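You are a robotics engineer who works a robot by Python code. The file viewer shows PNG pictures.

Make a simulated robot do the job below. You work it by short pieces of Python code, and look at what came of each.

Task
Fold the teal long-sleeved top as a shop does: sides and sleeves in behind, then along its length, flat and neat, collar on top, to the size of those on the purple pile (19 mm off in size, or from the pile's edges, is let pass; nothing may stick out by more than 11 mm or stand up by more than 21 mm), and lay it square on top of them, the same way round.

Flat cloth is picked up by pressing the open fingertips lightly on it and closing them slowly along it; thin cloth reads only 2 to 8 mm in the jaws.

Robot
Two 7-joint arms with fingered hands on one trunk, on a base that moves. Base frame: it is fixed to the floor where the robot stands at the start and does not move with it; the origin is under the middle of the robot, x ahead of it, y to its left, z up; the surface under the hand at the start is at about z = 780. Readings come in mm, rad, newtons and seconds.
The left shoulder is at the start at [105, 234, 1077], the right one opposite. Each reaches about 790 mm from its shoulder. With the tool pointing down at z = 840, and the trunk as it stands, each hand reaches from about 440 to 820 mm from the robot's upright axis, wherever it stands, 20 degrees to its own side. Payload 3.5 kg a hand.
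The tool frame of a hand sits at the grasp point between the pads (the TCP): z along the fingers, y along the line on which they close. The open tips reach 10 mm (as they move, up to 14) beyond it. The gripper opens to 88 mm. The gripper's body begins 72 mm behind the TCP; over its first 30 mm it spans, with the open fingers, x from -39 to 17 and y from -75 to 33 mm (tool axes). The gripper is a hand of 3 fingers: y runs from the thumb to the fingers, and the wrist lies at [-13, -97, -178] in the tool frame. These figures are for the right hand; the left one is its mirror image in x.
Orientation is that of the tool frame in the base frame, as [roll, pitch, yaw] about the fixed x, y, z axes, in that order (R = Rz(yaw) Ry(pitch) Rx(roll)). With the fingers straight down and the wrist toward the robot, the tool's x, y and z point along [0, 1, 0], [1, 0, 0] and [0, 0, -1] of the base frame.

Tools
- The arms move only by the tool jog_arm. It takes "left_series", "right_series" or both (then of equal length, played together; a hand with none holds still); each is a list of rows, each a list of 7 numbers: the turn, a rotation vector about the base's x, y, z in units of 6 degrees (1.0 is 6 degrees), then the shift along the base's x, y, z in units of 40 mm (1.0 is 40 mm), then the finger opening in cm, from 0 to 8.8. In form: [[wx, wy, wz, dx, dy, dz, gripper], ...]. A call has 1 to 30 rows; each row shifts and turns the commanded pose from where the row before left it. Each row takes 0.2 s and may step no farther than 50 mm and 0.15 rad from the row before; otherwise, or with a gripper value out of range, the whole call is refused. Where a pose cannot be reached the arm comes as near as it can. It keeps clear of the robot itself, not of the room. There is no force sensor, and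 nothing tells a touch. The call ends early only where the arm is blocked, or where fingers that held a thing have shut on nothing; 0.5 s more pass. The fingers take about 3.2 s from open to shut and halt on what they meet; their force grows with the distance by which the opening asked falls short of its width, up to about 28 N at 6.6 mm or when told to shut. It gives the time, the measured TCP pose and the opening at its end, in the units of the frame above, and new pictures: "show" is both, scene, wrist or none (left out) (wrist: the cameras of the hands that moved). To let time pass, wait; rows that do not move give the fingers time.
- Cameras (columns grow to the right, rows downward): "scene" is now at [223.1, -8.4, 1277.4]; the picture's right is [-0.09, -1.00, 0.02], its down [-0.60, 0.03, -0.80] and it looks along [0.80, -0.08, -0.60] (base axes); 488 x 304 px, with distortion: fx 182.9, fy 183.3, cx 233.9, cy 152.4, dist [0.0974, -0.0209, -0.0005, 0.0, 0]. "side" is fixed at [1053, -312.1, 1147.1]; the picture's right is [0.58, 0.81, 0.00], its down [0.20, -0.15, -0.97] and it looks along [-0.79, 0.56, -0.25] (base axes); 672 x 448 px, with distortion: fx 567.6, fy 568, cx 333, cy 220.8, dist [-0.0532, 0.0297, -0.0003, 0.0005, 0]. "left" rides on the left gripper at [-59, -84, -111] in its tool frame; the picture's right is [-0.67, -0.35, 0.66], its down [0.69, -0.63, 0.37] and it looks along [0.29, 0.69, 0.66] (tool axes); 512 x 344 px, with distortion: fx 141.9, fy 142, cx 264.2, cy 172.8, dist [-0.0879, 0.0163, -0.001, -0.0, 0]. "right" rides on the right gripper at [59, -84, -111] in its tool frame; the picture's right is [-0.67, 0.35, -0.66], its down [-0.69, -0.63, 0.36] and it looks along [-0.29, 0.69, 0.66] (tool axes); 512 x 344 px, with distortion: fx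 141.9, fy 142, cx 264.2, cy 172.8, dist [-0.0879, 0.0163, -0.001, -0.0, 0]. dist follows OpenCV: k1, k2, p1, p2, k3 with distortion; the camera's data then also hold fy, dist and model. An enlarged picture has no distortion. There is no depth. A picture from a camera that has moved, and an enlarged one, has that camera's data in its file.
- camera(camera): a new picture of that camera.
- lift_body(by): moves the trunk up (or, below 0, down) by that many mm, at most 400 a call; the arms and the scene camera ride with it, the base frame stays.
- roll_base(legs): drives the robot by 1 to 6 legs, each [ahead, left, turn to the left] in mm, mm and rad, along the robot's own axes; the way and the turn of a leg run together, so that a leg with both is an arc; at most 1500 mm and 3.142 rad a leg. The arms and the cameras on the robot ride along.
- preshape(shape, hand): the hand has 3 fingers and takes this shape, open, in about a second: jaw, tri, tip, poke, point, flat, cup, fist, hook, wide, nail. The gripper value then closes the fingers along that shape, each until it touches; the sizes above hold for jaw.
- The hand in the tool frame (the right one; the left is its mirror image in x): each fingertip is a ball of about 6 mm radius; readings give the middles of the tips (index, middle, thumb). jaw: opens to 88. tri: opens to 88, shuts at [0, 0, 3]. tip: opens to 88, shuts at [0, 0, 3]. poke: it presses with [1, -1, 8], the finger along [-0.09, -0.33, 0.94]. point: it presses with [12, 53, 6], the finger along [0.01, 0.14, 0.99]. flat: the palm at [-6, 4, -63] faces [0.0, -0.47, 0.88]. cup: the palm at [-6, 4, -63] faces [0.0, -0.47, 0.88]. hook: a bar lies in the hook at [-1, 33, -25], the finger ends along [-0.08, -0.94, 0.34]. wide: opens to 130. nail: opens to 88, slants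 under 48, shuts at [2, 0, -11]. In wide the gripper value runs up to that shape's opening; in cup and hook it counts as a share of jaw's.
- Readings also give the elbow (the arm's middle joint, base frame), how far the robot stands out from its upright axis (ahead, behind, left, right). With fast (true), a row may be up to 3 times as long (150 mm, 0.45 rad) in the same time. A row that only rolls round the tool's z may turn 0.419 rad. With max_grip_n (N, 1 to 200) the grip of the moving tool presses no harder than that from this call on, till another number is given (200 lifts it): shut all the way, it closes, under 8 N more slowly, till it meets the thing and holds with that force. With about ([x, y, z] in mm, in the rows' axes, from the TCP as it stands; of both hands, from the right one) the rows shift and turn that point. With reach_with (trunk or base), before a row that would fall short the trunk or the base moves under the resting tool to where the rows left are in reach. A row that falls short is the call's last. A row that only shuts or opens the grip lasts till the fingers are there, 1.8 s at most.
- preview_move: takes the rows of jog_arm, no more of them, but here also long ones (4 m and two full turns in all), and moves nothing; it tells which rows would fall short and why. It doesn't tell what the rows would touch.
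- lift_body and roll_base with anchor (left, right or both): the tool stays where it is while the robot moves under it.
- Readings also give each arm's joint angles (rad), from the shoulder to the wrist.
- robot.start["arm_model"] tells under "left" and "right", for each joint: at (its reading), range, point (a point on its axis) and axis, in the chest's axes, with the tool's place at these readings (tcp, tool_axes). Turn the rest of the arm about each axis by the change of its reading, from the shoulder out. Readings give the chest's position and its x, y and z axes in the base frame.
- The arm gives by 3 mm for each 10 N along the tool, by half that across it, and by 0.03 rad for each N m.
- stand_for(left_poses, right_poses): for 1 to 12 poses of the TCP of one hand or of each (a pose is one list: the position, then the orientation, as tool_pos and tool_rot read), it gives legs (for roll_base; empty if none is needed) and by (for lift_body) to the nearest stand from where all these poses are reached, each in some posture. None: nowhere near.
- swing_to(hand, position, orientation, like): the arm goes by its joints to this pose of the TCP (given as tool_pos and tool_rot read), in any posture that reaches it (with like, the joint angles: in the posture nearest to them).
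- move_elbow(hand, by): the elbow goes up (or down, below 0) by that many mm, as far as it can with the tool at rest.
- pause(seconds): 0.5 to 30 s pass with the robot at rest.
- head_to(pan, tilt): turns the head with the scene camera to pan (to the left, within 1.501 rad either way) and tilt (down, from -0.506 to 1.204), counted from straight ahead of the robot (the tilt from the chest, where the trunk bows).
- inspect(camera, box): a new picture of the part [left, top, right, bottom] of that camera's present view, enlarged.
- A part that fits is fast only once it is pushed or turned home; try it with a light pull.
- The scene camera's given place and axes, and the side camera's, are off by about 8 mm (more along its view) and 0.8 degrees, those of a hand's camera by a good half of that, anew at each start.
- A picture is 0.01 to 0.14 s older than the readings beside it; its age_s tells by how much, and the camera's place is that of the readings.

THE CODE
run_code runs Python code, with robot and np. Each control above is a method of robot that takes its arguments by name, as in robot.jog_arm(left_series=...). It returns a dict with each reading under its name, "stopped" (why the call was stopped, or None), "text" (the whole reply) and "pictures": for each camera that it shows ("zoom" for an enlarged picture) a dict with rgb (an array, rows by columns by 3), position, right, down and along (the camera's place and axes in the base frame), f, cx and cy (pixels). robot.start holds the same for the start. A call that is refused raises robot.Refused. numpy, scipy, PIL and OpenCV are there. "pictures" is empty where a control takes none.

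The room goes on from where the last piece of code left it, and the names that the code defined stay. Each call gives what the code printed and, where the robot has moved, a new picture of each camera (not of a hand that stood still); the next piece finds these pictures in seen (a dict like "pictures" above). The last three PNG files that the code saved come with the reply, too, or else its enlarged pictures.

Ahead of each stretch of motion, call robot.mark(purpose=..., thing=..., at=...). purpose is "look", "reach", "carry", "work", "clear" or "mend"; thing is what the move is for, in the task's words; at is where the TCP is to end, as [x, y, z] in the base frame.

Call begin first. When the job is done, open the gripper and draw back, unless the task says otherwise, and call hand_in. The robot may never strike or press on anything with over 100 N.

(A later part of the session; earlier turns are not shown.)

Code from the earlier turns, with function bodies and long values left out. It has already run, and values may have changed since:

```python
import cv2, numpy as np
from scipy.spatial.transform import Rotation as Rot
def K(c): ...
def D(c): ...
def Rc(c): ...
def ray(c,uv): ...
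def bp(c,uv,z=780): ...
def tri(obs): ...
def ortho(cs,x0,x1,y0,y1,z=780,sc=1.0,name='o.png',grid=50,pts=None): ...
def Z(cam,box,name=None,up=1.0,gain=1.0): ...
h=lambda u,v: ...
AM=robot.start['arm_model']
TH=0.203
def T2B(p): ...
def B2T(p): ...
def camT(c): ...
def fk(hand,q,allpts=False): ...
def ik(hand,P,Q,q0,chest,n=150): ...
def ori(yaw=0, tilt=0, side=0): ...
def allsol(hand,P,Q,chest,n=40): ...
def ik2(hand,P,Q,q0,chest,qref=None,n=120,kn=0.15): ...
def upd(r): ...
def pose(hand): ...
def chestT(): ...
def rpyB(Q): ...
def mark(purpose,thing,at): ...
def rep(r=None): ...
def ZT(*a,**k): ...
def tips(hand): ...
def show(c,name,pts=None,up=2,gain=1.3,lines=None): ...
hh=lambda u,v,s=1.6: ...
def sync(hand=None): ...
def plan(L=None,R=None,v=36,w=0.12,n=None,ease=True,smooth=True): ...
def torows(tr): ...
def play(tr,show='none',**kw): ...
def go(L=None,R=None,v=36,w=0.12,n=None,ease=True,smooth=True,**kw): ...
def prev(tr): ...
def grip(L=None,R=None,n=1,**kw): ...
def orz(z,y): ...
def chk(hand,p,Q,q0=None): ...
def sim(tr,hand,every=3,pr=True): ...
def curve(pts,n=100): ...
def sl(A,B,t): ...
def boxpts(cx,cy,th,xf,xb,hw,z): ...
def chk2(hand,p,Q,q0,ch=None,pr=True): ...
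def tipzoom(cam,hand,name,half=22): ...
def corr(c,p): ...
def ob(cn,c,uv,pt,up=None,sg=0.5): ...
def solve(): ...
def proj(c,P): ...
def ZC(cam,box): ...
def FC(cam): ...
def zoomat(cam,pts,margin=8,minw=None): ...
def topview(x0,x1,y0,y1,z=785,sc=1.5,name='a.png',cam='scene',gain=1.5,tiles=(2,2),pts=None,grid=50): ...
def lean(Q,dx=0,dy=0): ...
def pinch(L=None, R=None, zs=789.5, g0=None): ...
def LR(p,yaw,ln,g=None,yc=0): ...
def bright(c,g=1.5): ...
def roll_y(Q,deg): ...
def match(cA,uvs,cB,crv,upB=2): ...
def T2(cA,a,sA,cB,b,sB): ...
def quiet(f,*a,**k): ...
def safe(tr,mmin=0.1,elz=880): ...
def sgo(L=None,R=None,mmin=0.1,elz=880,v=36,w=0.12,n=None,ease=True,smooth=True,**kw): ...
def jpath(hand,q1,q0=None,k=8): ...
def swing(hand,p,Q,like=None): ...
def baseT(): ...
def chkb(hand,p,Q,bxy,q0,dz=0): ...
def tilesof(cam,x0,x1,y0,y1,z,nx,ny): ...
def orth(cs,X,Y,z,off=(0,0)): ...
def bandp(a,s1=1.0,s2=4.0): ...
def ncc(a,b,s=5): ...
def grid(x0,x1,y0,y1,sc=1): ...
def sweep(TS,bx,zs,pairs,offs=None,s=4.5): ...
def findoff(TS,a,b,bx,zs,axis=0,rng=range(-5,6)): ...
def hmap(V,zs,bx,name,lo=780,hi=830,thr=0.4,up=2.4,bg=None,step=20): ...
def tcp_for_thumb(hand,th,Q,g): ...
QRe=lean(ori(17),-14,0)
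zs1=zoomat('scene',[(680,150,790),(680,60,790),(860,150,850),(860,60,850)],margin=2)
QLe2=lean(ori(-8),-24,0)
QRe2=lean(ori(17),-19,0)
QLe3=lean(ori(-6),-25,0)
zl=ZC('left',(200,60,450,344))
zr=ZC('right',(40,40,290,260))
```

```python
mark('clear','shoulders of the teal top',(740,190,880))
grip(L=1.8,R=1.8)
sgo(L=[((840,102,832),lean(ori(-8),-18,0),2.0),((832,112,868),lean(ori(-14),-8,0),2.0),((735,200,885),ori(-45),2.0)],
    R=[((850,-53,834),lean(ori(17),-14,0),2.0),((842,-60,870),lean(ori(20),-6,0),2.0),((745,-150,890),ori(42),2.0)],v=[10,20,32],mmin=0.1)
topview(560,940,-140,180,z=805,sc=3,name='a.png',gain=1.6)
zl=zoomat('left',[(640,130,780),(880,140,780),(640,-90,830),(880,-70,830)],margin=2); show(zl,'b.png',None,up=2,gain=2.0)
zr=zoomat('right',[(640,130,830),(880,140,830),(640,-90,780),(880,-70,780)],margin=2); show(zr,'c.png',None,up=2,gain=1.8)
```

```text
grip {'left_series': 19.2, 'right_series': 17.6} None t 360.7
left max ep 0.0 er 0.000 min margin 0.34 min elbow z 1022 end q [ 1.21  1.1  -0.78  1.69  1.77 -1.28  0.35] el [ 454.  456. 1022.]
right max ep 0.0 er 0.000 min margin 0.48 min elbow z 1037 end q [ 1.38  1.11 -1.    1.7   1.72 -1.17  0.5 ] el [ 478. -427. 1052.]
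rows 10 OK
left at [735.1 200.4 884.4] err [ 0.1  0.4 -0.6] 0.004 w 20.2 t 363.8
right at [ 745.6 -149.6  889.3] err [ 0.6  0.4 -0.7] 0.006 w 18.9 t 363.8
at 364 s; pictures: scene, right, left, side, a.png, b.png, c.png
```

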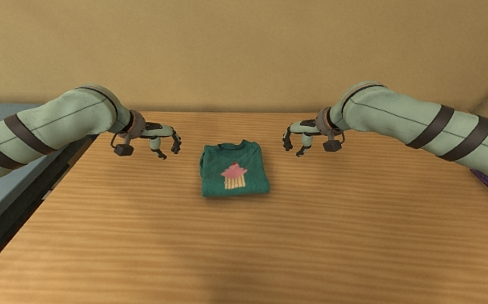

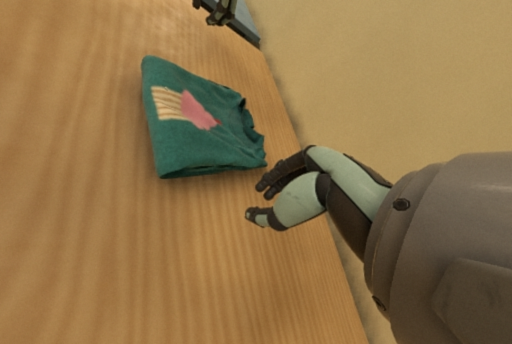

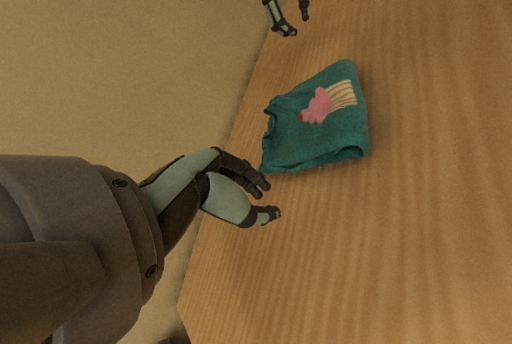

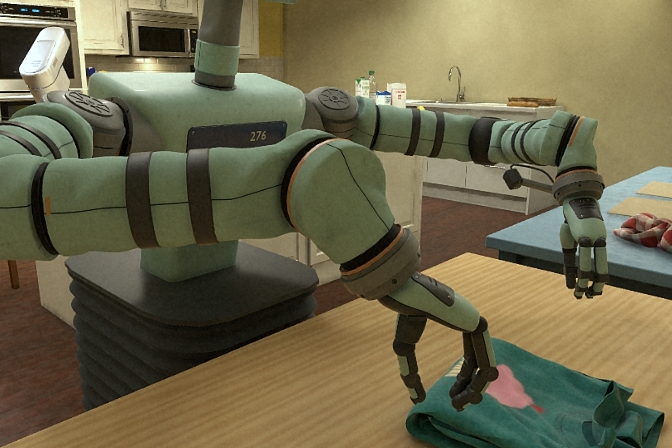

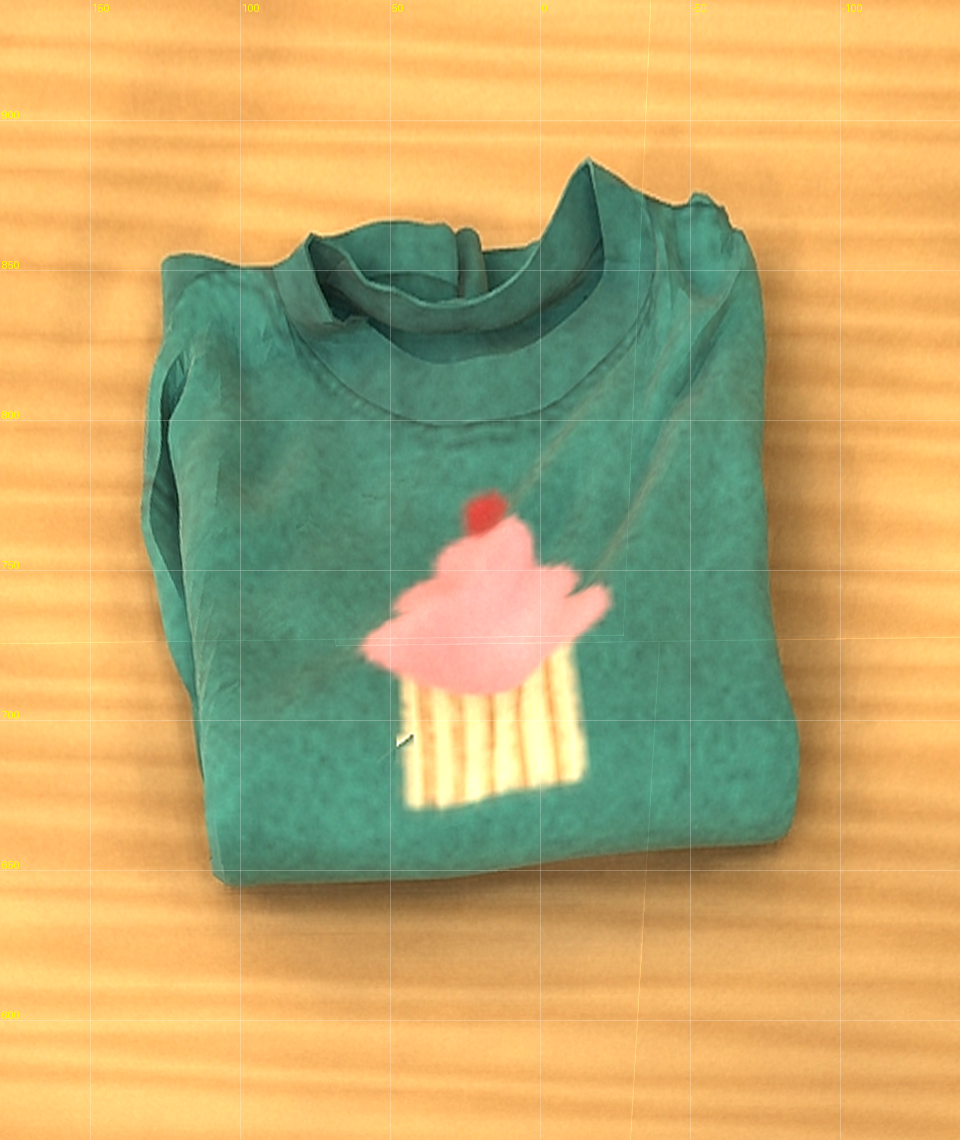

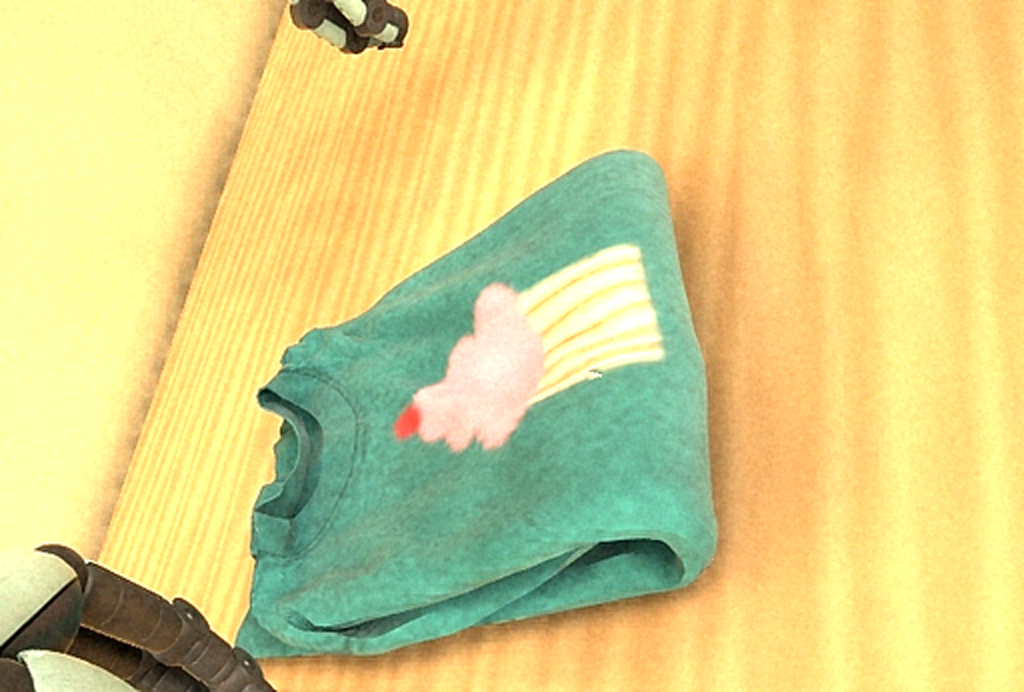

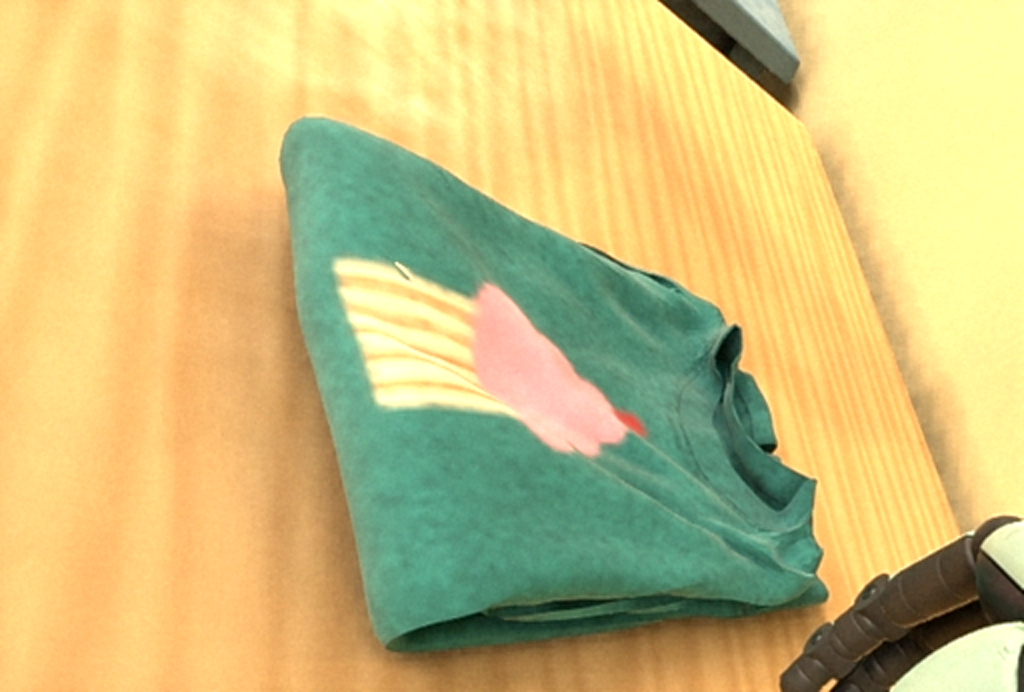

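```python
bx=(630,890,-100,145)
TS={c:tilesof(c,*bx,(790,835),2,2 if c!='scene' else 1) for c in ('scene','left','right')}
TS['side']=tilesof('side',*bx,(790,835),1,1)
zs=np.arange(778,850,1.0)
offs={}
for c in ('left','right'):
    d=findoff(TS,'scene',c,(660,830,-70,105),zs,0,range(-4,5)); offs[c]=(d,0)
V=sweep(TS,bx,zs,[('scene','left'),('scene','right'),('left','right')],offs)
X,Y=grid(*bx)
H=hmap(V,zs,bx,'a.png',bg=orth(TS['scene'],X,Y,810),thr=0.45,hi=845,up=3.6,step=15)
zc=zoomat('side',[(640,-90,780),(890,-60,780),(640,110,840),(890,130,840)],margin=2); show(zc,'b.png',None,up=1.6,gain=1.7)
```

```text
scene left {-4: np.float32(0.363), -3: np.float32(0.379), -2: np.float32(0.418), -1: np.float32(0.512), 0: np.float32(0.568), 1: np.float32(0.517), 2: np.float32(0.431), 3: np.float32(0.384), 4: np.float32(0.366)}
scene right {-4: np.float32(0.384), -3: np.float32(0.4), -2: np.float32(0.449), -1: np.float32(0.539), 0: np.float32(0.635), 1: np.float32(0.637), 2: np.float32(0.529), 3: np.float32(0.431), 4: np.float32(0.395)}
at 364 s; pictures: a.png, b.png
```

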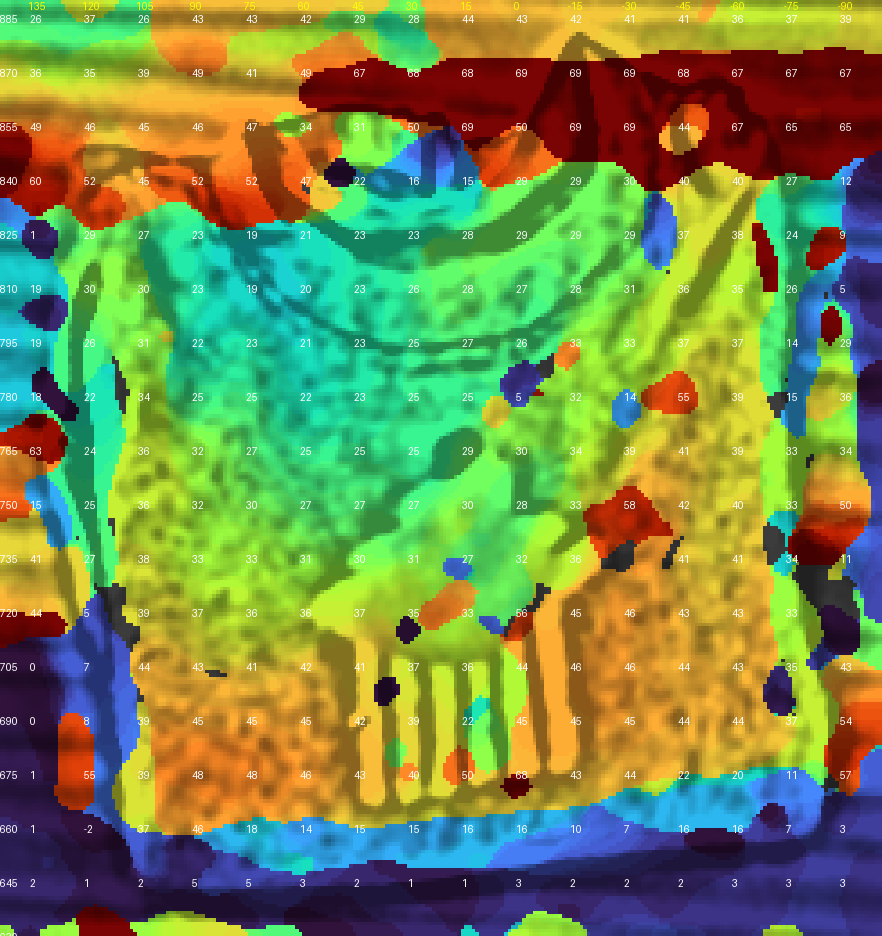

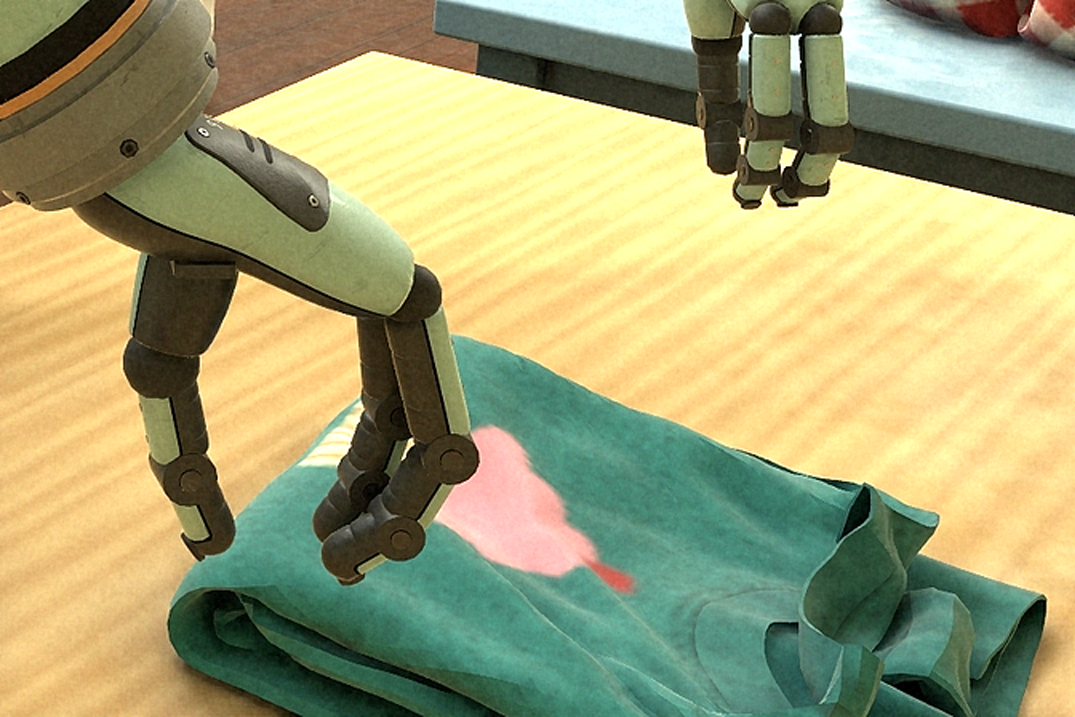

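```python
from scipy.optimize import least_squares
def chest_at(bx_,by_,hd,dz=0):
    cp,ca=chestT();b,h0=baseT();a=np.radians(hd)-(h0-TH)
    Rz=Rot.from_euler('z',a).as_matrix()
    return np.r_[bx_,by_,dz]+Rz@(cp-np.r_[b,0]),ca@Rz.T
def armpts(hand,q,ch):
    p,r,pts,ax=fk(hand,q,True);cp,ca=ch
    return cp+p@ca,ca.T@r,cp+pts[1]@ca,cp+pts[3]@ca,cp+pts[5]@ca
def ik3(hand,P,Q,q0,ch,base,wall=-985,wy=1.0):
    rg=np.array(AM[hand]['range']);bx_,by_,hd=base;c_,s_=np.cos(np.radians(hd)),np.sin(np.radians(hd))
    def f(q):
        p,r,sh,el,wr=armpts(hand,q,ch)
        e=np.r_[(p-P)/1.0,Rot.from_matrix(Q@r.T).as_rotvec()*200]
        m=np.minimum(q-rg[:,0],rg[:,1]-q)
        d=el[:2]-[bx_,by_];ex,ey=c_*d[0]+s_*d[1],abs(-s_*d[0]+c_*d[1])
        pen=[max(0,wall+60+45-el[1])*0.05*wy, max(0,min(890-el[2],el[0]-290))*0.08, max(0,min(900-el[2],290-ey,250-ex))*0.08,max(0,min(270-ey,290-ex))*0.08]
        return np.r_[e,np.maximum(0,0.35-m)*8,pen,(q-q0)*0.15]
    s=least_squares(f,np.clip(q0,rg[:,0]+.01,rg[:,1]-.01),bounds=(rg[:,0],rg[:,1]),max_nfev=60);q=s.x
    p,r,sh,el,wr=armpts(hand,q,ch)
    return q,np.linalg.norm(p-P),np.minimum(q-rg[:,0],rg[:,1]-q).min(),el,wr,sh
qR0=np.array([1.0,0.5,-0.8,1.9,1.2,-1.5,1.2]);qL0=np.array([1.4,0.3,-1.0,1.3,1.0,-1.2,1.0])
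poses=[((735,1065),22),((650,1020),25),((580,930),30),((560,856),35)]
for base in ((60,-560,0),(20,-560,0),(100,-520,0),(60,-500,-15),(60,-540,-15),(20,-540,-15),(60,-480,-28),(20,-520,-28)):
    ch=chest_at(*base);print('base',base)
    for hand,y,yw,q in (('right',-846,8,qR0),('left',-730,-18,qL0)):
        out=[]
        for (x,z),t in poses:
            q,ep,m,el,wr,sh=ik3(hand,np.array([x,y,z],float),ori(yw,t),q,ch,base);out.append('ep%.0f m%.2f el%s'%(ep,m,el.round().astype(int)))
        print('  ',hand[0],' | '.join(out),'sh',sh.round())
```

```text
base (60, -560, 0)
   r ep0 m0.83 el[ 430 -880  950] | ep0 m0.44 el[ 380 -885  875] | ep0 m0.13 el[ 261 -880  790] | ep0 m0.14 el[ 156 -880  769] sh [ 146. -802. 1061.]
   l ep0 m0.45 el[ 447 -446 1082] | ep0 m0.45 el[ 445 -422 1001] | ep0 m0.45 el[ 418 -401  921] | ep0 m0.50 el[ 403 -380  890] sh [ 165. -325. 1069.]
base (20, -560, 0)
   r ep0 m0.91 el[ 399 -880  972] | ep0 m0.60 el[ 352 -881  888] | ep0 m0.27 el[ 245 -880  801] | ep0 m0.27 el[ 153 -880  772] sh [ 109. -802. 1061.]
   l ep0 m0.39 el[ 390 -477 1120] | ep0 m0.48 el[ 411 -420 1023] | ep0 m0.48 el[ 388 -396  937] | ep0 m0.51 el[ 371 -379  901] sh [ 126. -325. 1070.]
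base (100, -520, 0)
   r ep0 m0.73 el[ 448 -880  939] | ep0 m0.34 el[ 392 -890  871] | ep0 m0.06 el[ 259 -881  792] | ep0 m0.09 el[ 144 -881  786] sh [ 183. -762. 1061.]
   l ep0 m0.41 el[ 479 -425 1093] | ep0 m0.40 el[ 482 -406 1023] | ep0 m0.37 el[ 460 -394  947] | ep0 m0.39 el[ 448 -382  916] sh [ 207. -286. 1071.]
base (60, -500, -15)
   r ep0 m0.86 el[ 368 -880 1002] | ep0 m0.75 el[ 323 -880  907] | ep0 m0.42 el[ 227 -865  815] | ep0 m0.41 el[ 156 -833  777] sh [  86. -757. 1061.]
   l ep0 m0.74 el[ 506 -416 1088] | ep0 m0.73 el[ 507 -402 1031] | ep0 m0.66 el[ 487 -397  956] | ep0 m0.66 el[ 473 -387  924] sh [ 223. -301. 1071.]
base (60, -540, -15)
   r ep0 m0.71 el[ 380 -880  989] | ep0 m0.64 el[ 335 -880  899] | ep0 m0.37 el[ 236 -870  808] | ep0 m0.36 el[ 153 -865  774] sh [  86. -797. 1061.]
   l ep0 m0.83 el[ 517 -421 1069] | ep0 m0.80 el[ 513 -410 1013] | ep0 m0.57 el[ 488 -403  939] | ep0 m0.59 el[ 475 -389  911] sh [ 223. -340. 1069.]
base (20, -540, -15)
   r ep0 m0.75 el[ 348 -880 1026] | ep0 m0.66 el[ 308 -880  918] | ep0 m0.53 el[ 218 -875  823] | ep0 m0.51 el[ 144 -874  785] sh [  48. -797. 1062.]
   l ep0 m0.80 el[ 474 -434 1078] | ep0 m0.81 el[ 473 -410 1015] | ep0 m0.68 el[ 450 -396  939] | ep0 m0.68 el[ 435 -381  907] sh [ 182. -340. 1069.]
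base (60, -480, -28)
   r ep0 m0.71 el[ 316 -872 1085] | ep0 m0.70 el[ 278 -880  946] | ep0 m0.68 el[ 194 -875  847] | ep0 m0.65 el[ 135 -852  802] sh [  31. -737. 1062.]
   l ep0 m0.98 el[ 554 -414 1067] | ep0 m0.65 el[ 548 -413 1016] | ep0 m0.49 el[ 522 -413  942] | ep0 m0.58 el[ 511 -402  915] sh [ 263. -322. 1069.]
base (20, -520, -28)
   r ep4 m0.18 el[ 297 -831 1138] | ep0 m0.56 el[ 265 -880  962] | ep0 m0.56 el[ 188 -880  854] | ep0 m0.61 el[ 128 -882  813] sh [  -7. -778. 1063.]
   l ep0 m1.09 el[ 522 -423 1064] | ep0 m0.73 el[ 518 -410 1015] | ep0 m0.50 el[ 495 -403  943] | ep0 m0.51 el[ 481 -391  914] sh [ 223. -361. 1068.]
at 364 s; pictures: none, as the robot has not moved
```

```python
poses=[((735,1065),15),((650,1020),20),((580,930),25),((560,856),30)]
for base,dz in (((60,-540,0),130),((100,-540,0),130),((60,-500,-15),130),((100,-500,-15),130),((60,-470,-25),130),((100,-460,-25),130),((60,-500,-15),200),((100,-500,-15),200)):
    ch=chest_at(*base,dz);print('base',base,dz)
    for hand,y,yw,q in (('right',-846,8,qR0),('left',-730,-18,qL0)):
        out=[]
        for (x,z),t in poses:
            q,ep,m,el,wr,sh=ik3(hand,np.array([x,y,z],float),ori(yw,t),q,ch,base);out.append('ep%.0f m%.2f el%s'%(ep,m,el.round().astype(int)))
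        print('  ',hand[0],' | '.join(out),q.round(2))
print(robot.start['text'][:3000])
```

```text
base (60, -540, 0) 130
   r ep0 m0.88 el[ 385 -880 1019] | ep0 m0.49 el[ 302 -880  947] | ep0 m0.33 el[ 172 -880  906] | ep0 m0.45 el[ 110 -862  902] [ 0.03  0.25  0.19  2.06  0.77 -0.85 -0.04]
   l ep0 m0.37 el[ 437 -444 1181] | ep0 m0.46 el[ 438 -397 1103] | ep0 m0.44 el[ 407 -382 1035] | ep0 m0.42 el[ 385 -381 1006] [ 1.17  0.01 -1.38  1.37  0.14 -1.51  1.99]
base (100, -540, 0) 130
   r ep0 m0.72 el[ 407 -880  998] | ep0 m0.34 el[ 317 -880  934] | ep0 m0.21 el[ 172 -880  905] | ep0 m0.35 el[ 110 -857  908] [-0.1   0.23  0.2   2.16  0.8  -0.83 -0.08]
   l ep0 m0.45 el[ 487 -418 1163] | ep0 m0.47 el[ 477 -391 1096] | ep0 m0.44 el[ 446 -381 1032] | ep0 m0.41 el[ 425 -382 1006] [ 1.17  0.01 -1.47  1.48  0.21 -1.68  2.11]
base (60, -500, -15) 130
   r ep0 m0.83 el[ 346 -880 1075] | ep0 m0.77 el[ 271 -880  982] | ep0 m0.59 el[ 165 -864  920] | ep0 m0.68 el[ 112 -842  902] [ 0.3   0.28  0.01  1.83  0.86 -0.87 -0.13]
   l ep0 m0.69 el[ 503 -413 1156] | ep0 m0.69 el[ 492 -391 1093] | ep0 m0.63 el[ 459 -383 1030] | ep0 m0.59 el[ 438 -383 1004] [ 1.13  0.18 -1.33  1.49  0.24 -1.74  2.14]
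base (100, -500, -15) 130
   r ep0 m0.80 el[ 366 -880 1042] | ep0 m0.62 el[ 286 -880  964] | ep0 m0.45 el[ 172 -854  909] | ep0 m0.56 el[ 115 -833  899] [ 0.18  0.26  0.04  1.96  0.89 -0.9  -0.16]
   l ep0 m0.70 el[ 542 -405 1138] | ep0 m0.66 el[ 524 -394 1078] | ep0 m0.59 el[ 489 -388 1019] | ep0 m0.56 el[ 470 -388  997] [ 1.11  0.15 -1.38  1.57  0.28 -1.89  2.23]
base (60, -470, -25) 130
   r ep0 m0.78 el[ 317 -874 1153] | ep0 m0.78 el[ 247 -880 1021] | ep0 m0.79 el[ 152 -871  948] | ep0 m0.78 el[ 107 -856  925] [ 0.52  0.38 -0.23  1.63  0.91 -0.75 -0.12]
   l ep0 m0.87 el[ 535 -405 1143] | ep0 m0.83 el[ 520 -392 1085] | ep0 m0.74 el[ 487 -387 1025] | ep0 m0.69 el[ 466 -388 1000] [ 1.08  0.29 -1.27  1.56  0.29 -1.87  2.23]
base (100, -460, -25) 130
   r ep0 m0.85 el[ 332 -880 1103] | ep0 m0.82 el[ 258 -880 1002] | ep0 m0.67 el[ 158 -861  936] | ep0 m0.76 el[ 111 -835  914] [ 0.39  0.36 -0.13  1.75  0.99 -0.83 -0.19]
   l ep0 m0.86 el[ 574 -398 1143] | ep0 m0.80 el[ 557 -395 1089] | ep0 m0.69 el[ 522 -397 1029] | ep0 m0.62 el[ 501 -399 1005] [ 1.13  0.23 -1.37  1.58  0.4  -2.03  2.38]
base (60, -500, -15) 200
   r ep0 m0.82 el[ 328 -880 1115] | ep0 m0.78 el[ 242 -880 1031] | ep0 m0.73 el[ 141 -867  985] | ep0 m0.73 el[ 105 -853  975] [ 0.29  0.33 -0.1   1.62  0.88 -0.57 -0.31]
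   l ep0 m0.66 el[ 494 -411 1190] | ep0 m0.65 el[ 475 -387 1127] | ep0 m0.58 el[ 436 -381 1071] | ep0 m0.51 el[ 409 -391 1049] [ 1.03  0.1  -1.37  1.26  0.03 -1.54  2.17]
base (100, -500, -15) 200
   r ep0 m0.79 el[ 342 -880 1082] | ep0 m0.69 el[ 251 -880 1014] | ep0 m0.60 el[ 143 -860  978] | ep0 m0.68 el[ 108 -834  969] [ 0.16  0.28 -0.03  1.74  0.94 -0.63 -0.4 ]
   l ep0 m0.66 el[ 531 -401 1170] | ep0 m0.62 el[ 504 -387 1109] | ep0 m0.55 el[ 463 -382 1058] | ep0 m0.49 el[ 438 -391 1039] [ 0.99  0.09 -1.41  1.34  0.05 -1.67  2.22]
t: 0.0
left_tool_pos: [429.3, 266.9, 1130.4]
left_tool_rot: [-3.14, 0.002, 1.571]
left_width: 87.8
left_shape: jaw
left_fingertips: [[-5.1, 48.9, 2.0], [9.6, 49.9, 3.4], [-0.5, -49.7, 0.7]]
left_joint angles: [1.689, 1.649, -0.593, 2.168, 2.402, -2.091, 1.709]
left_elbow: [209.0, 501.0, 1173.0]
right_tool_pos: [432.8, -83.7, 1059.4]
right_tool_rot: [-3.14, 0.0, 1.571]
right_width: 87.5
right_shape: jaw
right_fingertips: [[4.8, 48.7, 1.7], [-9.3, 49.7, 3.2], [0.0, -49.5, 1.2]]
right_joint angles: [2.18, 1.124, -1.248, 2.248, -2.262, 1.937, -2.15]
right_elbow: [323.0, -384.0, 1228.0]
trunk travel left (down, up): [-152.0, 302.0]
robot x, y, heading: [-0.5, 0.1, -0.0]
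stands out: [500.0, 230.0, 570.0, 440.0]
chest position: [45.7, 0.7, 1069.5]
chest axes: [[0.9703, -0.0002, -0.2417], [0.0, 1.0, -0.0007], [0.2417, 0.0007, 0.9703]]
head pan, tilt: [-0.091, 0.396]
at 364 s; pictures: none, as the robot has not moved
```

```python
QGL=ori(-13.5,35);QGR=ori(14.5,35)
pL=tcp_for_thumb('left',(636,76,788.3),QGL,5.2);pR=tcp_for_thumb('right',(647.5,-50,788.3),QGR,5.2);print(pL,pR)
mark('reach','fold edge of the folded teal top',pL)
tr=plan(L=[((675,115,878),ori(-25,20),4.0),(pL+[-6,2,28],QGL,5.2),(pL+[0,0,3],QGL,5.2)],
        R=[((685,-85,880),ori(25,20),4.0),(pR+[-6,-2,28],QGR,5.2),(pR+[0,0,3],QGR,5.2)],v=[30,22,10],w=0.12)
ok=safe(tr,0.1,885)
```

```text
[661.05  69.99 808.17] [672.44 -43.55 808.17]
left max ep 0.0 er 0.000 min margin 0.23 min elbow z 872 end q [ 0.82  0.73 -1.    2.19  0.12 -1.46  1.69] el [413. 401. 872.]
right max ep 0.0 er 0.000 min margin 0.26 min elbow z 898 end q [ 0.94  0.77 -1.11  2.15  0.16 -1.48  1.81] el [ 445. -383.  898.]
rows 12 NOT OK
at 364 s; pictures: scene, side
```

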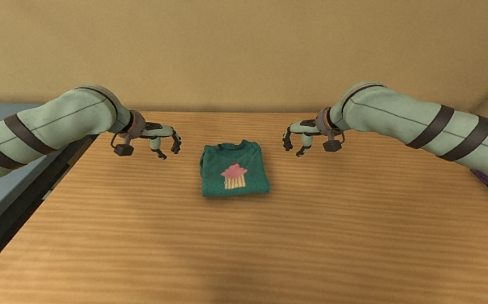

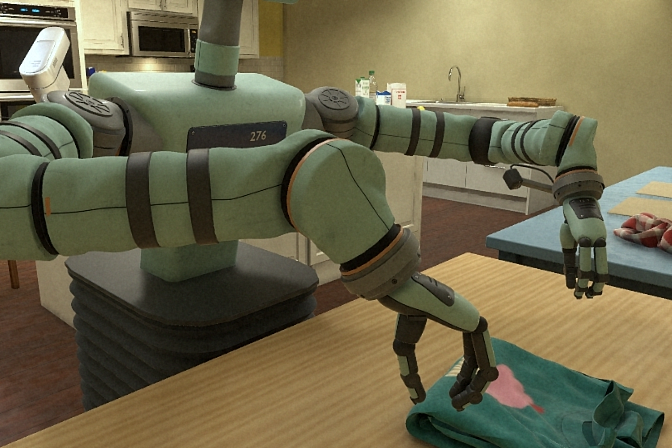

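```python
r=upd(robot.lift_body(by=130,anchor='both')); sync(); print(r['stopped']); rep(); print(chestT(), r['text'][-420:])
topview(560,940,-140,180,z=803,sc=3,name='a.png',gain=1.6)
tr=plan(L=[((675,115,878),ori(-25,20),4.0),(pL+[-6,2,28],QGL,5.2),(pL+[0,0,3],QGL,5.2)],
        R=[((685,-85,880),ori(25,20),4.0),(pR+[-6,-2,28],QGR,5.2),(pR+[0,0,3],QGR,5.2)],v=[30,22,10],w=0.12)
ok=safe(tr,0.1,885)
```

```text
None
t 366.2 stopped None
left [735.4 200.4 883.5] y [ 0.71 -0.71 -0.  ] z [-0.  0. -1.] w 20.2 q [ 0.99  0.82 -0.94  1.29  1.64 -0.98 -0.01] el [ 421.  410. 1103.]
right [ 745.5 -149.9  889. ] y [ 0.75  0.67 -0.  ] z [-0. -0. -1.] w 18.9 q [ 1.1   0.82 -1.11  1.3   1.58 -0.89  0.18] el [ 444. -380. 1124.]
(array([ 141.42,    7.03, 1206.8 ]), array([[ 1.  ,  0.01, -0.08],
       [-0.01,  1.  , -0.  ],
       [ 0.08,  0.  ,  1.  ]])) 3], [0.1, -17.2, 3.0]]
right_joint angles: [1.105, 0.815, -1.112, 1.304, 1.576, -0.89, 0.176]
right_elbow: [512.0, -283.0, 1124.0]
trunk travel left (down, up): [-282.0, 172.0]
robot x, y, heading: [137.0, 35.9, 0.215]
stands out: [650.0, 250.0, 470.0, 460.0]
chest position: [137.1, 35.4, 1206.8]
chest axes: [[0.9742, 0.21, -0.0831], [-0.2108, 0.9775, -0.0001], [0.0812, 0.0176, 0.9965]]
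head pan, tilt: [0.002, 0.548]
left max ep 0.0 er 0.000 min margin 0.69 min elbow z 927 end q [ 0.33  0.32 -0.72  1.61 -0.42 -0.72  1.28] el [277. 318. 927.]
right max ep 0.0 er 0.000 min margin 0.72 min elbow z 944 end q [ 0.44  0.4  -0.86  1.58 -0.41 -0.81  1.49] el [ 315. -317.  944.]
rows 12 OK
at 366 s; pictures: scene, side, a.png
```

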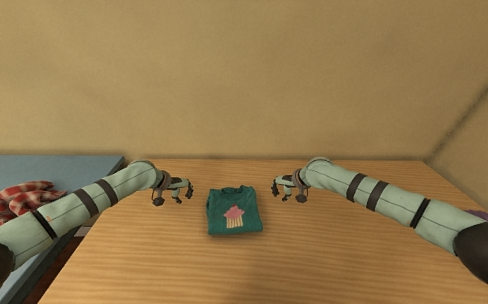

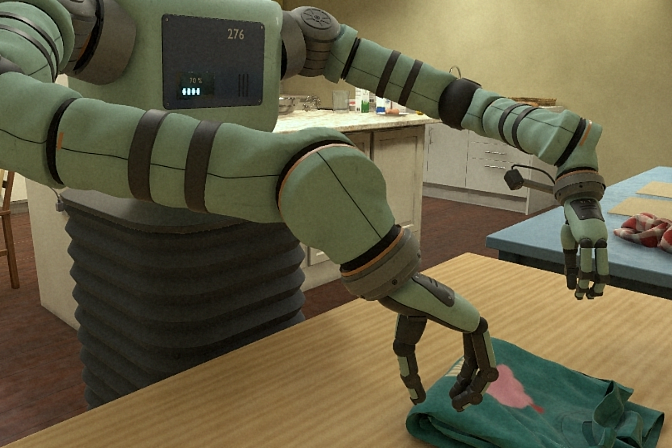

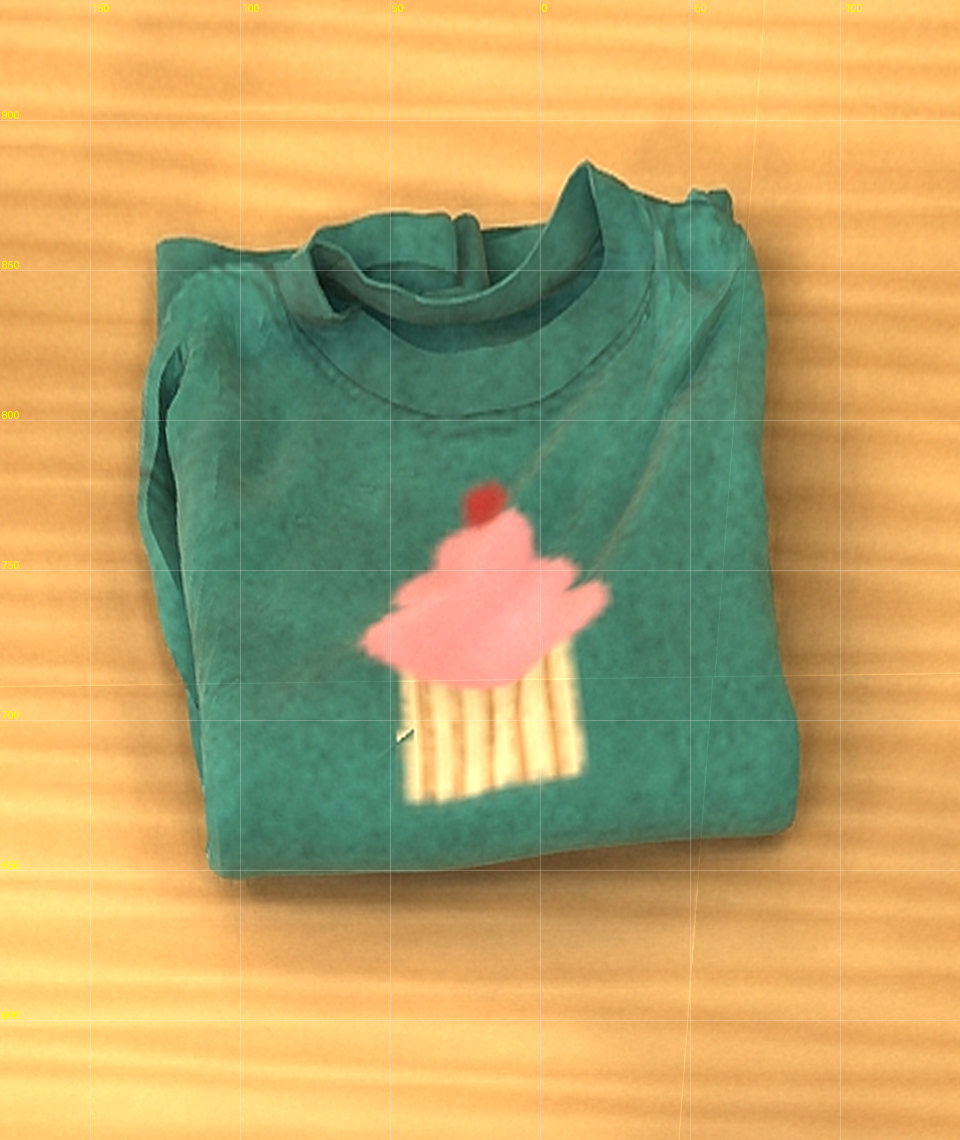

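```python
def ik3(hand,P,Q,q0,ch,base,wall=-985,wy=1.0,reg=0.15):
    rg=np.array(AM[hand]['range']);bx_,by_,hd=base;c_,s_=np.cos(np.radians(hd)),np.sin(np.radians(hd))
    def f(q):
        p,r,sh,el,wr=armpts(hand,q,ch)
        e=np.r_[(p-P)/1.0,Rot.from_matrix(Q@r.T).as_rotvec()*200]
        m=np.minimum(q-rg[:,0],rg[:,1]-q)
        d=el[:2]-[bx_,by_];ex,ey=c_*d[0]+s_*d[1],abs(-s_*d[0]+c_*d[1])
        pen=[max(0,wall+60+45-el[1])*0.05*wy, max(0,min(890-el[2],el[0]-290))*0.08, max(0,min(1020-el[2],290-ey,250-ex))*0.08,max(0,min(270-ey,250-ex))*0.08]
        return np.r_[e,np.maximum(0,0.35-m)*8,pen,(q-q0)*reg]
    s=least_squares(f,np.clip(q0,rg[:,0]+.01,rg[:,1]-.01),bounds=(rg[:,0],rg[:,1]),max_nfev=60);q=s.x
    p,r,sh,el,wr=armpts(hand,q,ch)
    return q,np.linalg.norm(p-P),np.minimum(q-rg[:,0],rg[:,1]-q).min(),el,wr,sh
poses=[((735,1065),20),((650,1020),25),((580,930),30),((560,856),35)]
for base in ((140,-520,-10),(140,-500,-15),(120,-490,-20),(140,-470,-20),(120,-540,-10)):
    ch=chest_at(*base);print('base',base)
    for hand,y,yw,q in (('right',-848,10,np.array([0.8,0.4,-0.7,1.3,0.5,-0.9,0.8])),('left',-728,-18,qL0)):
        out=[]
        for (x,z),t in poses:
            q,ep,m,el,wr,sh=ik3(hand,np.array([x,y,z],float),ori(yw,t),q,ch,base);out.append('ep%.0f m%.2f el%s'%(ep,m,el.round().astype(int)))
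        print('  ',hand[0],' | '.join(out),q.round(2),sh.round())
play(tr); rep()
print(tips('left'),tips('right'))
zc=zoomat('side',[(600,-90,780),(760,-90,780),(600,110,860),(760,130,840)],margin=2); show(zc,'a.png',None,up=1.6,gain=1.7)
zl=ZC('left',(150,80,400,290)); show(zl,'b.png',None,up=2,gain=2.0)
zr=ZC('right',(130,80,380,290)); show(zr,'c.png',None,up=2,gain=1.8)
```

```text
base (140, -520, -10)
   r ep0 m0.77 el[ 359 -880 1025] | ep0 m0.56 el[ 271 -880  957] | ep0 m0.44 el[ 156 -845  913] | ep0 m0.59 el[ 105 -831  910] [-0.07  0.23  0.08  1.93  1.04 -0.75 -0.42] [ 132. -764. 1204.]
   l ep0 m0.58 el[ 515 -397 1149] | ep0 m0.56 el[ 496 -383 1086] | ep0 m0.50 el[ 459 -378 1027] | ep0 m0.45 el[ 436 -382 1004] [ 0.93  0.05 -1.47  1.46  0.1  -1.75  2.21] [ 233. -296. 1211.]
base (140, -500, -15)
   r ep0 m0.80 el[ 344 -880 1047] | ep0 m0.67 el[ 259 -880  973] | ep0 m0.54 el[ 150 -851  924] | ep0 m0.64 el[ 109 -817  911] [ 0.03  0.24  0.05  1.83  1.11 -0.78 -0.48] [ 112. -743. 1204.]
   l ep0 m0.63 el[ 530 -394 1145] | ep0 m0.59 el[ 510 -384 1085] | ep0 m0.52 el[ 473 -380 1027] | ep0 m0.46 el[ 450 -385 1004] [ 0.93  0.06 -1.44  1.44  0.13 -1.81  2.26] [ 253. -285. 1211.]
base (120, -490, -20)
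   r ep0 m0.81 el[ 322 -880 1089] | ep0 m0.79 el[ 243 -880  997] | ep0 m0.70 el[ 143 -862  940] | ep0 m0.75 el[ 101 -843  925] [ 0.19  0.35 -0.13  1.68  1.1  -0.66 -0.42] [  74. -731. 1204.]
   l ep0 m0.71 el[ 527 -395 1144] | ep0 m0.67 el[ 508 -384 1084] | ep0 m0.59 el[ 471 -380 1026] | ep0 m0.53 el[ 447 -384 1003] [ 0.91  0.13 -1.38  1.44  0.12 -1.8   2.25] [ 251. -286. 1211.]
base (140, -470, -20)
   r ep0 m0.88 el[ 325 -880 1083] | ep0 m0.82 el[ 242 -880  998] | ep0 m0.67 el[ 141 -860  945] | ep0 m0.80 el[ 103 -835  929] [ 0.15  0.4  -0.1   1.71  1.2  -0.67 -0.47] [  93. -710. 1204.]
   l ep0 m0.66 el[ 541 -392 1146] | ep0 m0.60 el[ 521 -384 1086] | ep0 m0.51 el[ 483 -382 1030] | ep0 m0.45 el[ 458 -387 1007] [ 0.94  0.05 -1.41  1.38  0.17 -1.85  2.3 ] [ 271. -266. 1211.]
base (120, -540, -10)
   r ep0 m0.71 el[ 354 -880 1032] | ep0 m0.61 el[ 269 -880  959] | ep0 m0.47 el[ 154 -857  913] | ep0 m0.62 el[ 101 -852  910] [-0.01  0.23  0.01  1.9   0.91 -0.71 -0.32] [ 113. -784. 1204.]
   l ep0 m0.64 el[ 500 -402 1151] | ep0 m0.62 el[ 482 -384 1087] | ep0 m0.57 el[ 445 -377 1026] | ep0 m0.52 el[ 423 -380 1002] [ 0.91  0.12 -1.43  1.5   0.06 -1.69  2.17] [ 213. -316. 1211.]
left at [660.3  69.6 812.5] err [-0.8 -0.4  1.3] 0.007 w 51.0 t 369.1
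right at [672.  -43.  811.5] err [-0.4  0.6  0.3] 0.004 w 52.1 t 369.1
t 369.1 stopped None
left [660.3  69.6 812.5] y [ 0.8  -0.2   0.57] z [ 0.56 -0.14 -0.82] w 51.0 q [ 0.31  0.31 -0.7   1.63 -0.4  -0.72  1.23] el [271. 317. 925.]
right [672.  -43.  811.5] y [0.79 0.21 0.57] z [ 0.56  0.15 -0.82] w 52.1 q [ 0.42  0.38 -0.83  1.59 -0.41 -0.79  1.45] el [ 309. -315.  941.]
[[684.92  57.12 828.12]
 [689.79  73.02 828.39]
 [637.09  75.25 791.68]] [[697.82 -31.67 826.03]
 [702.   -45.56 826.15]
 [648.06 -49.56 790.36]]
at 369 s; pictures: scene, right, left, side, a.png, b.png, c.png
```

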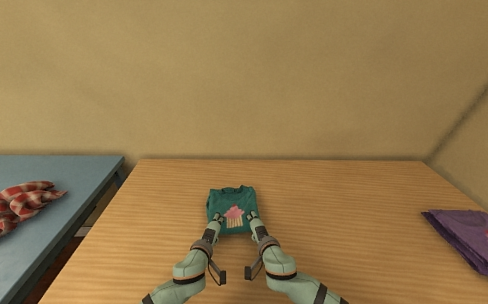

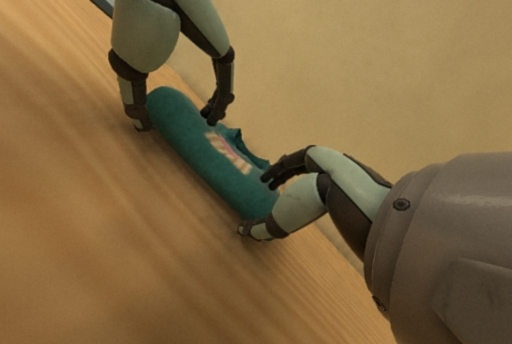

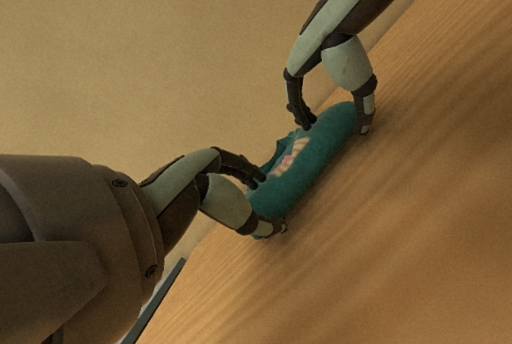

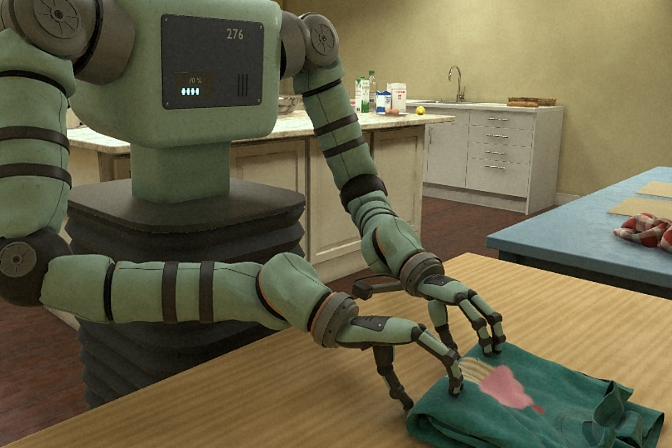

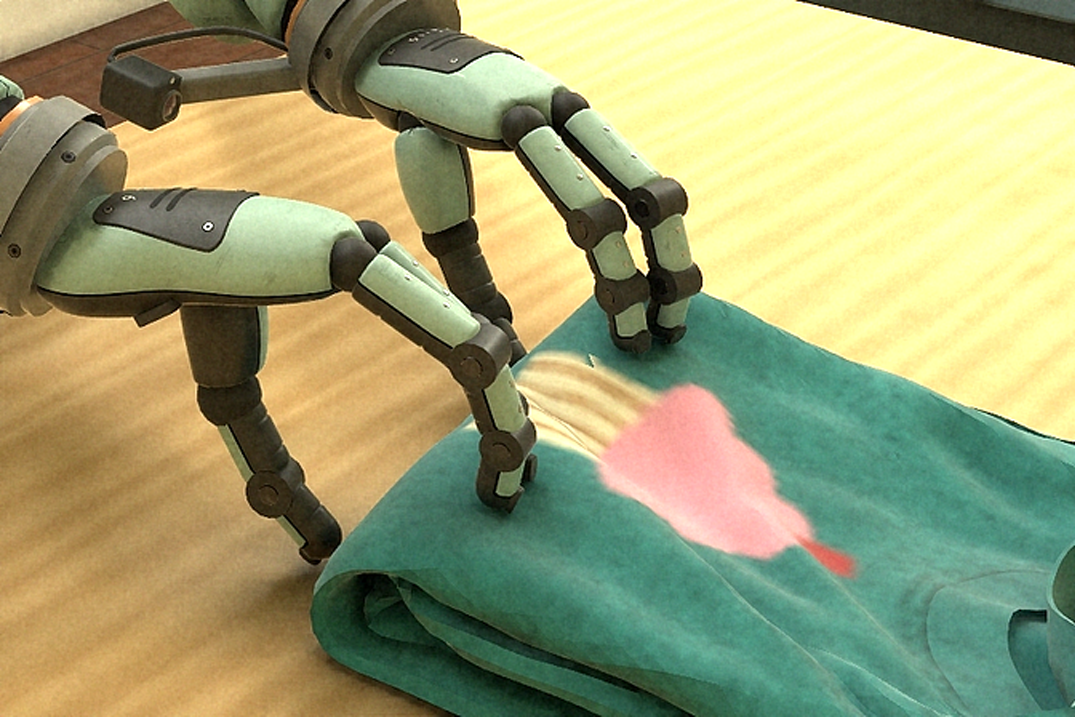

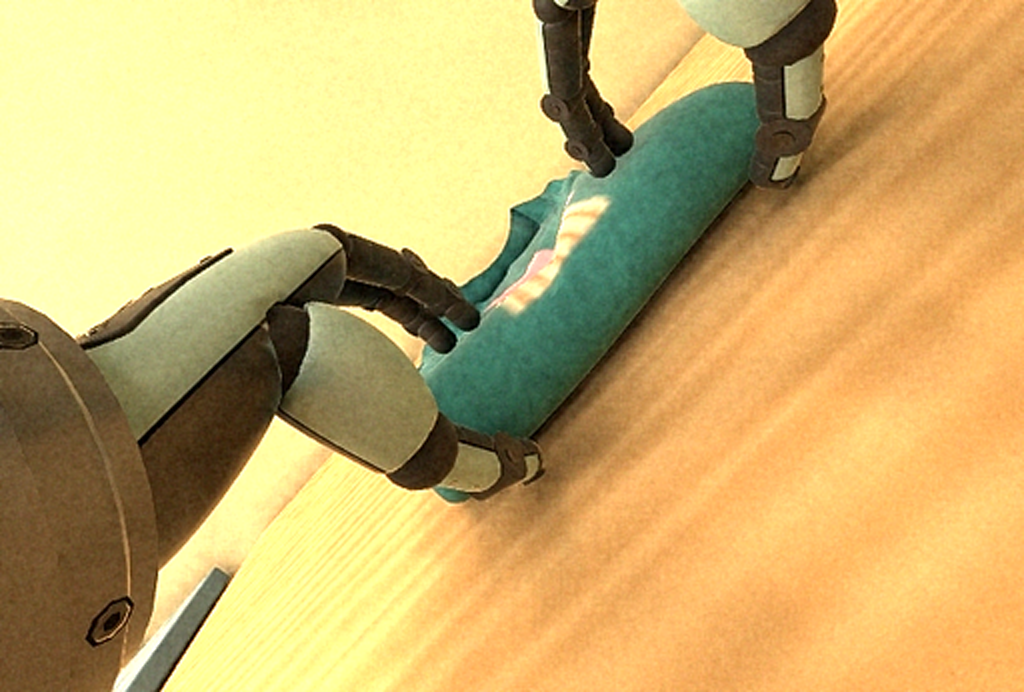

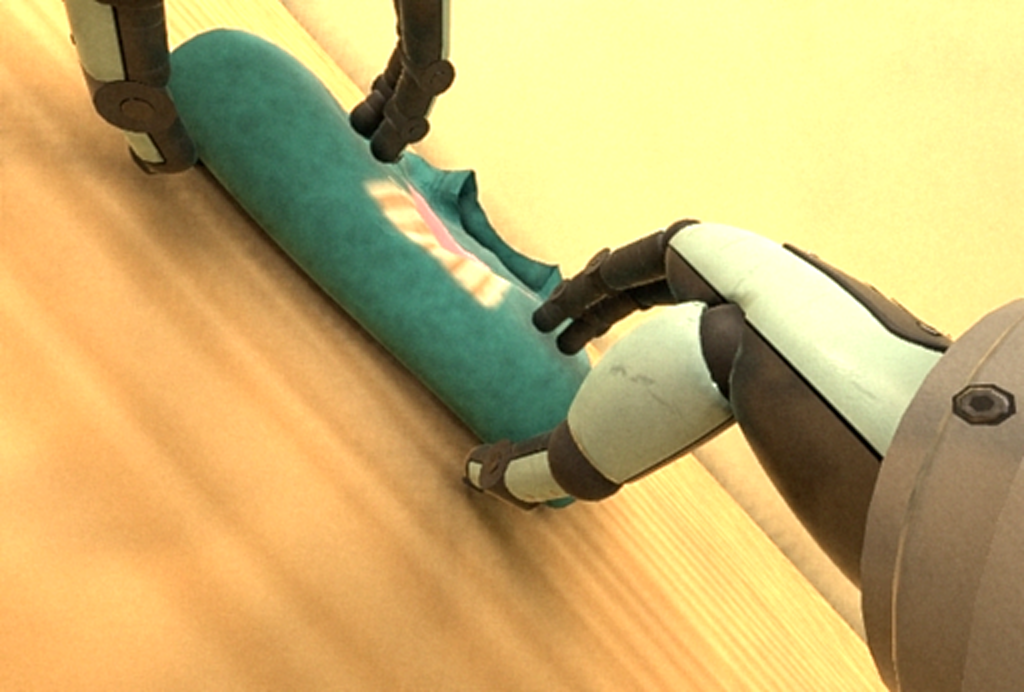

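```python
dL=np.array([np.cos(np.radians(-13.5)),np.sin(np.radians(-13.5)),0]);dR=np.array([np.cos(np.radians(14.5)),np.sin(np.radians(14.5)),0])
thL=np.array([637,75.3,788.0]);thR=np.array([648,-49.6,788.0])
WL=[(tcp_for_thumb('left',thL+dL*a,QGL,g),QGL,g) for a,g in ((5,4.6),(16,3.0),(24,1.4))]
WR=[(tcp_for_thumb('right',thR+dR*a,QGR,g),QGR,g) for a,g in ((5,4.6),(16,3.0),(24,1.4))]
print([w[0].round(1) for w in WL+WR])
sgo(L=WL,R=WR,n=8,ease=False,max_grip_n=10)
print(tips('left'),tips('right'))
zc=zoomat('side',[(600,-90,780),(760,-90,780),(600,110,860),(760,130,840)],margin=2); show(zc,'a.png',None,up=1.6,gain=1.7)
zl=ZC('left',(150,80,400,290)); show(zl,'b.png',None,up=2,gain=2.0)
zr=ZC('right',(130,80,380,290)); show(zr,'c.png',None,up=2,gain=1.8)
```

```text
[array([664.5,  68.7, 806.1]), array([668.8,  67.7, 801.6]), array([669.9,  67.4, 797.5]), array([675.4, -42.5, 806.1]), array([679.7, -41.4, 801.6]), array([680.7, -41.1, 797.5])]
left max ep 0.0 er 0.000 min margin 0.68 min elbow z 924 end q [ 0.34  0.28 -0.7   1.52 -0.48 -0.66  1.29] el [279. 306. 925.]
right max ep 0.0 er 0.000 min margin 0.76 min elbow z 940 end q [ 0.45  0.35 -0.84  1.49 -0.47 -0.74  1.5 ] el [ 316. -305.  941.]
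rows 8 OK
left at [668.6  66.9 799.6] err [-1.3 -0.5  2.1] 0.007 w 20.5 t 371.2
right at [680.1 -40.7 799.4] err [-0.7  0.4  1.9] 0.005 w 20.8 t 371.2
[[680.1   59.5  806.08]
 [684.53  73.34 805.91]
 [661.09  68.02 792.11]] [[691.48 -33.1  804.41]
 [697.   -46.95 806.31]
 [671.88 -42.57 792.52]]
at 372 s; pictures: scene, right, left, side, a.png, b.png, c.png
```

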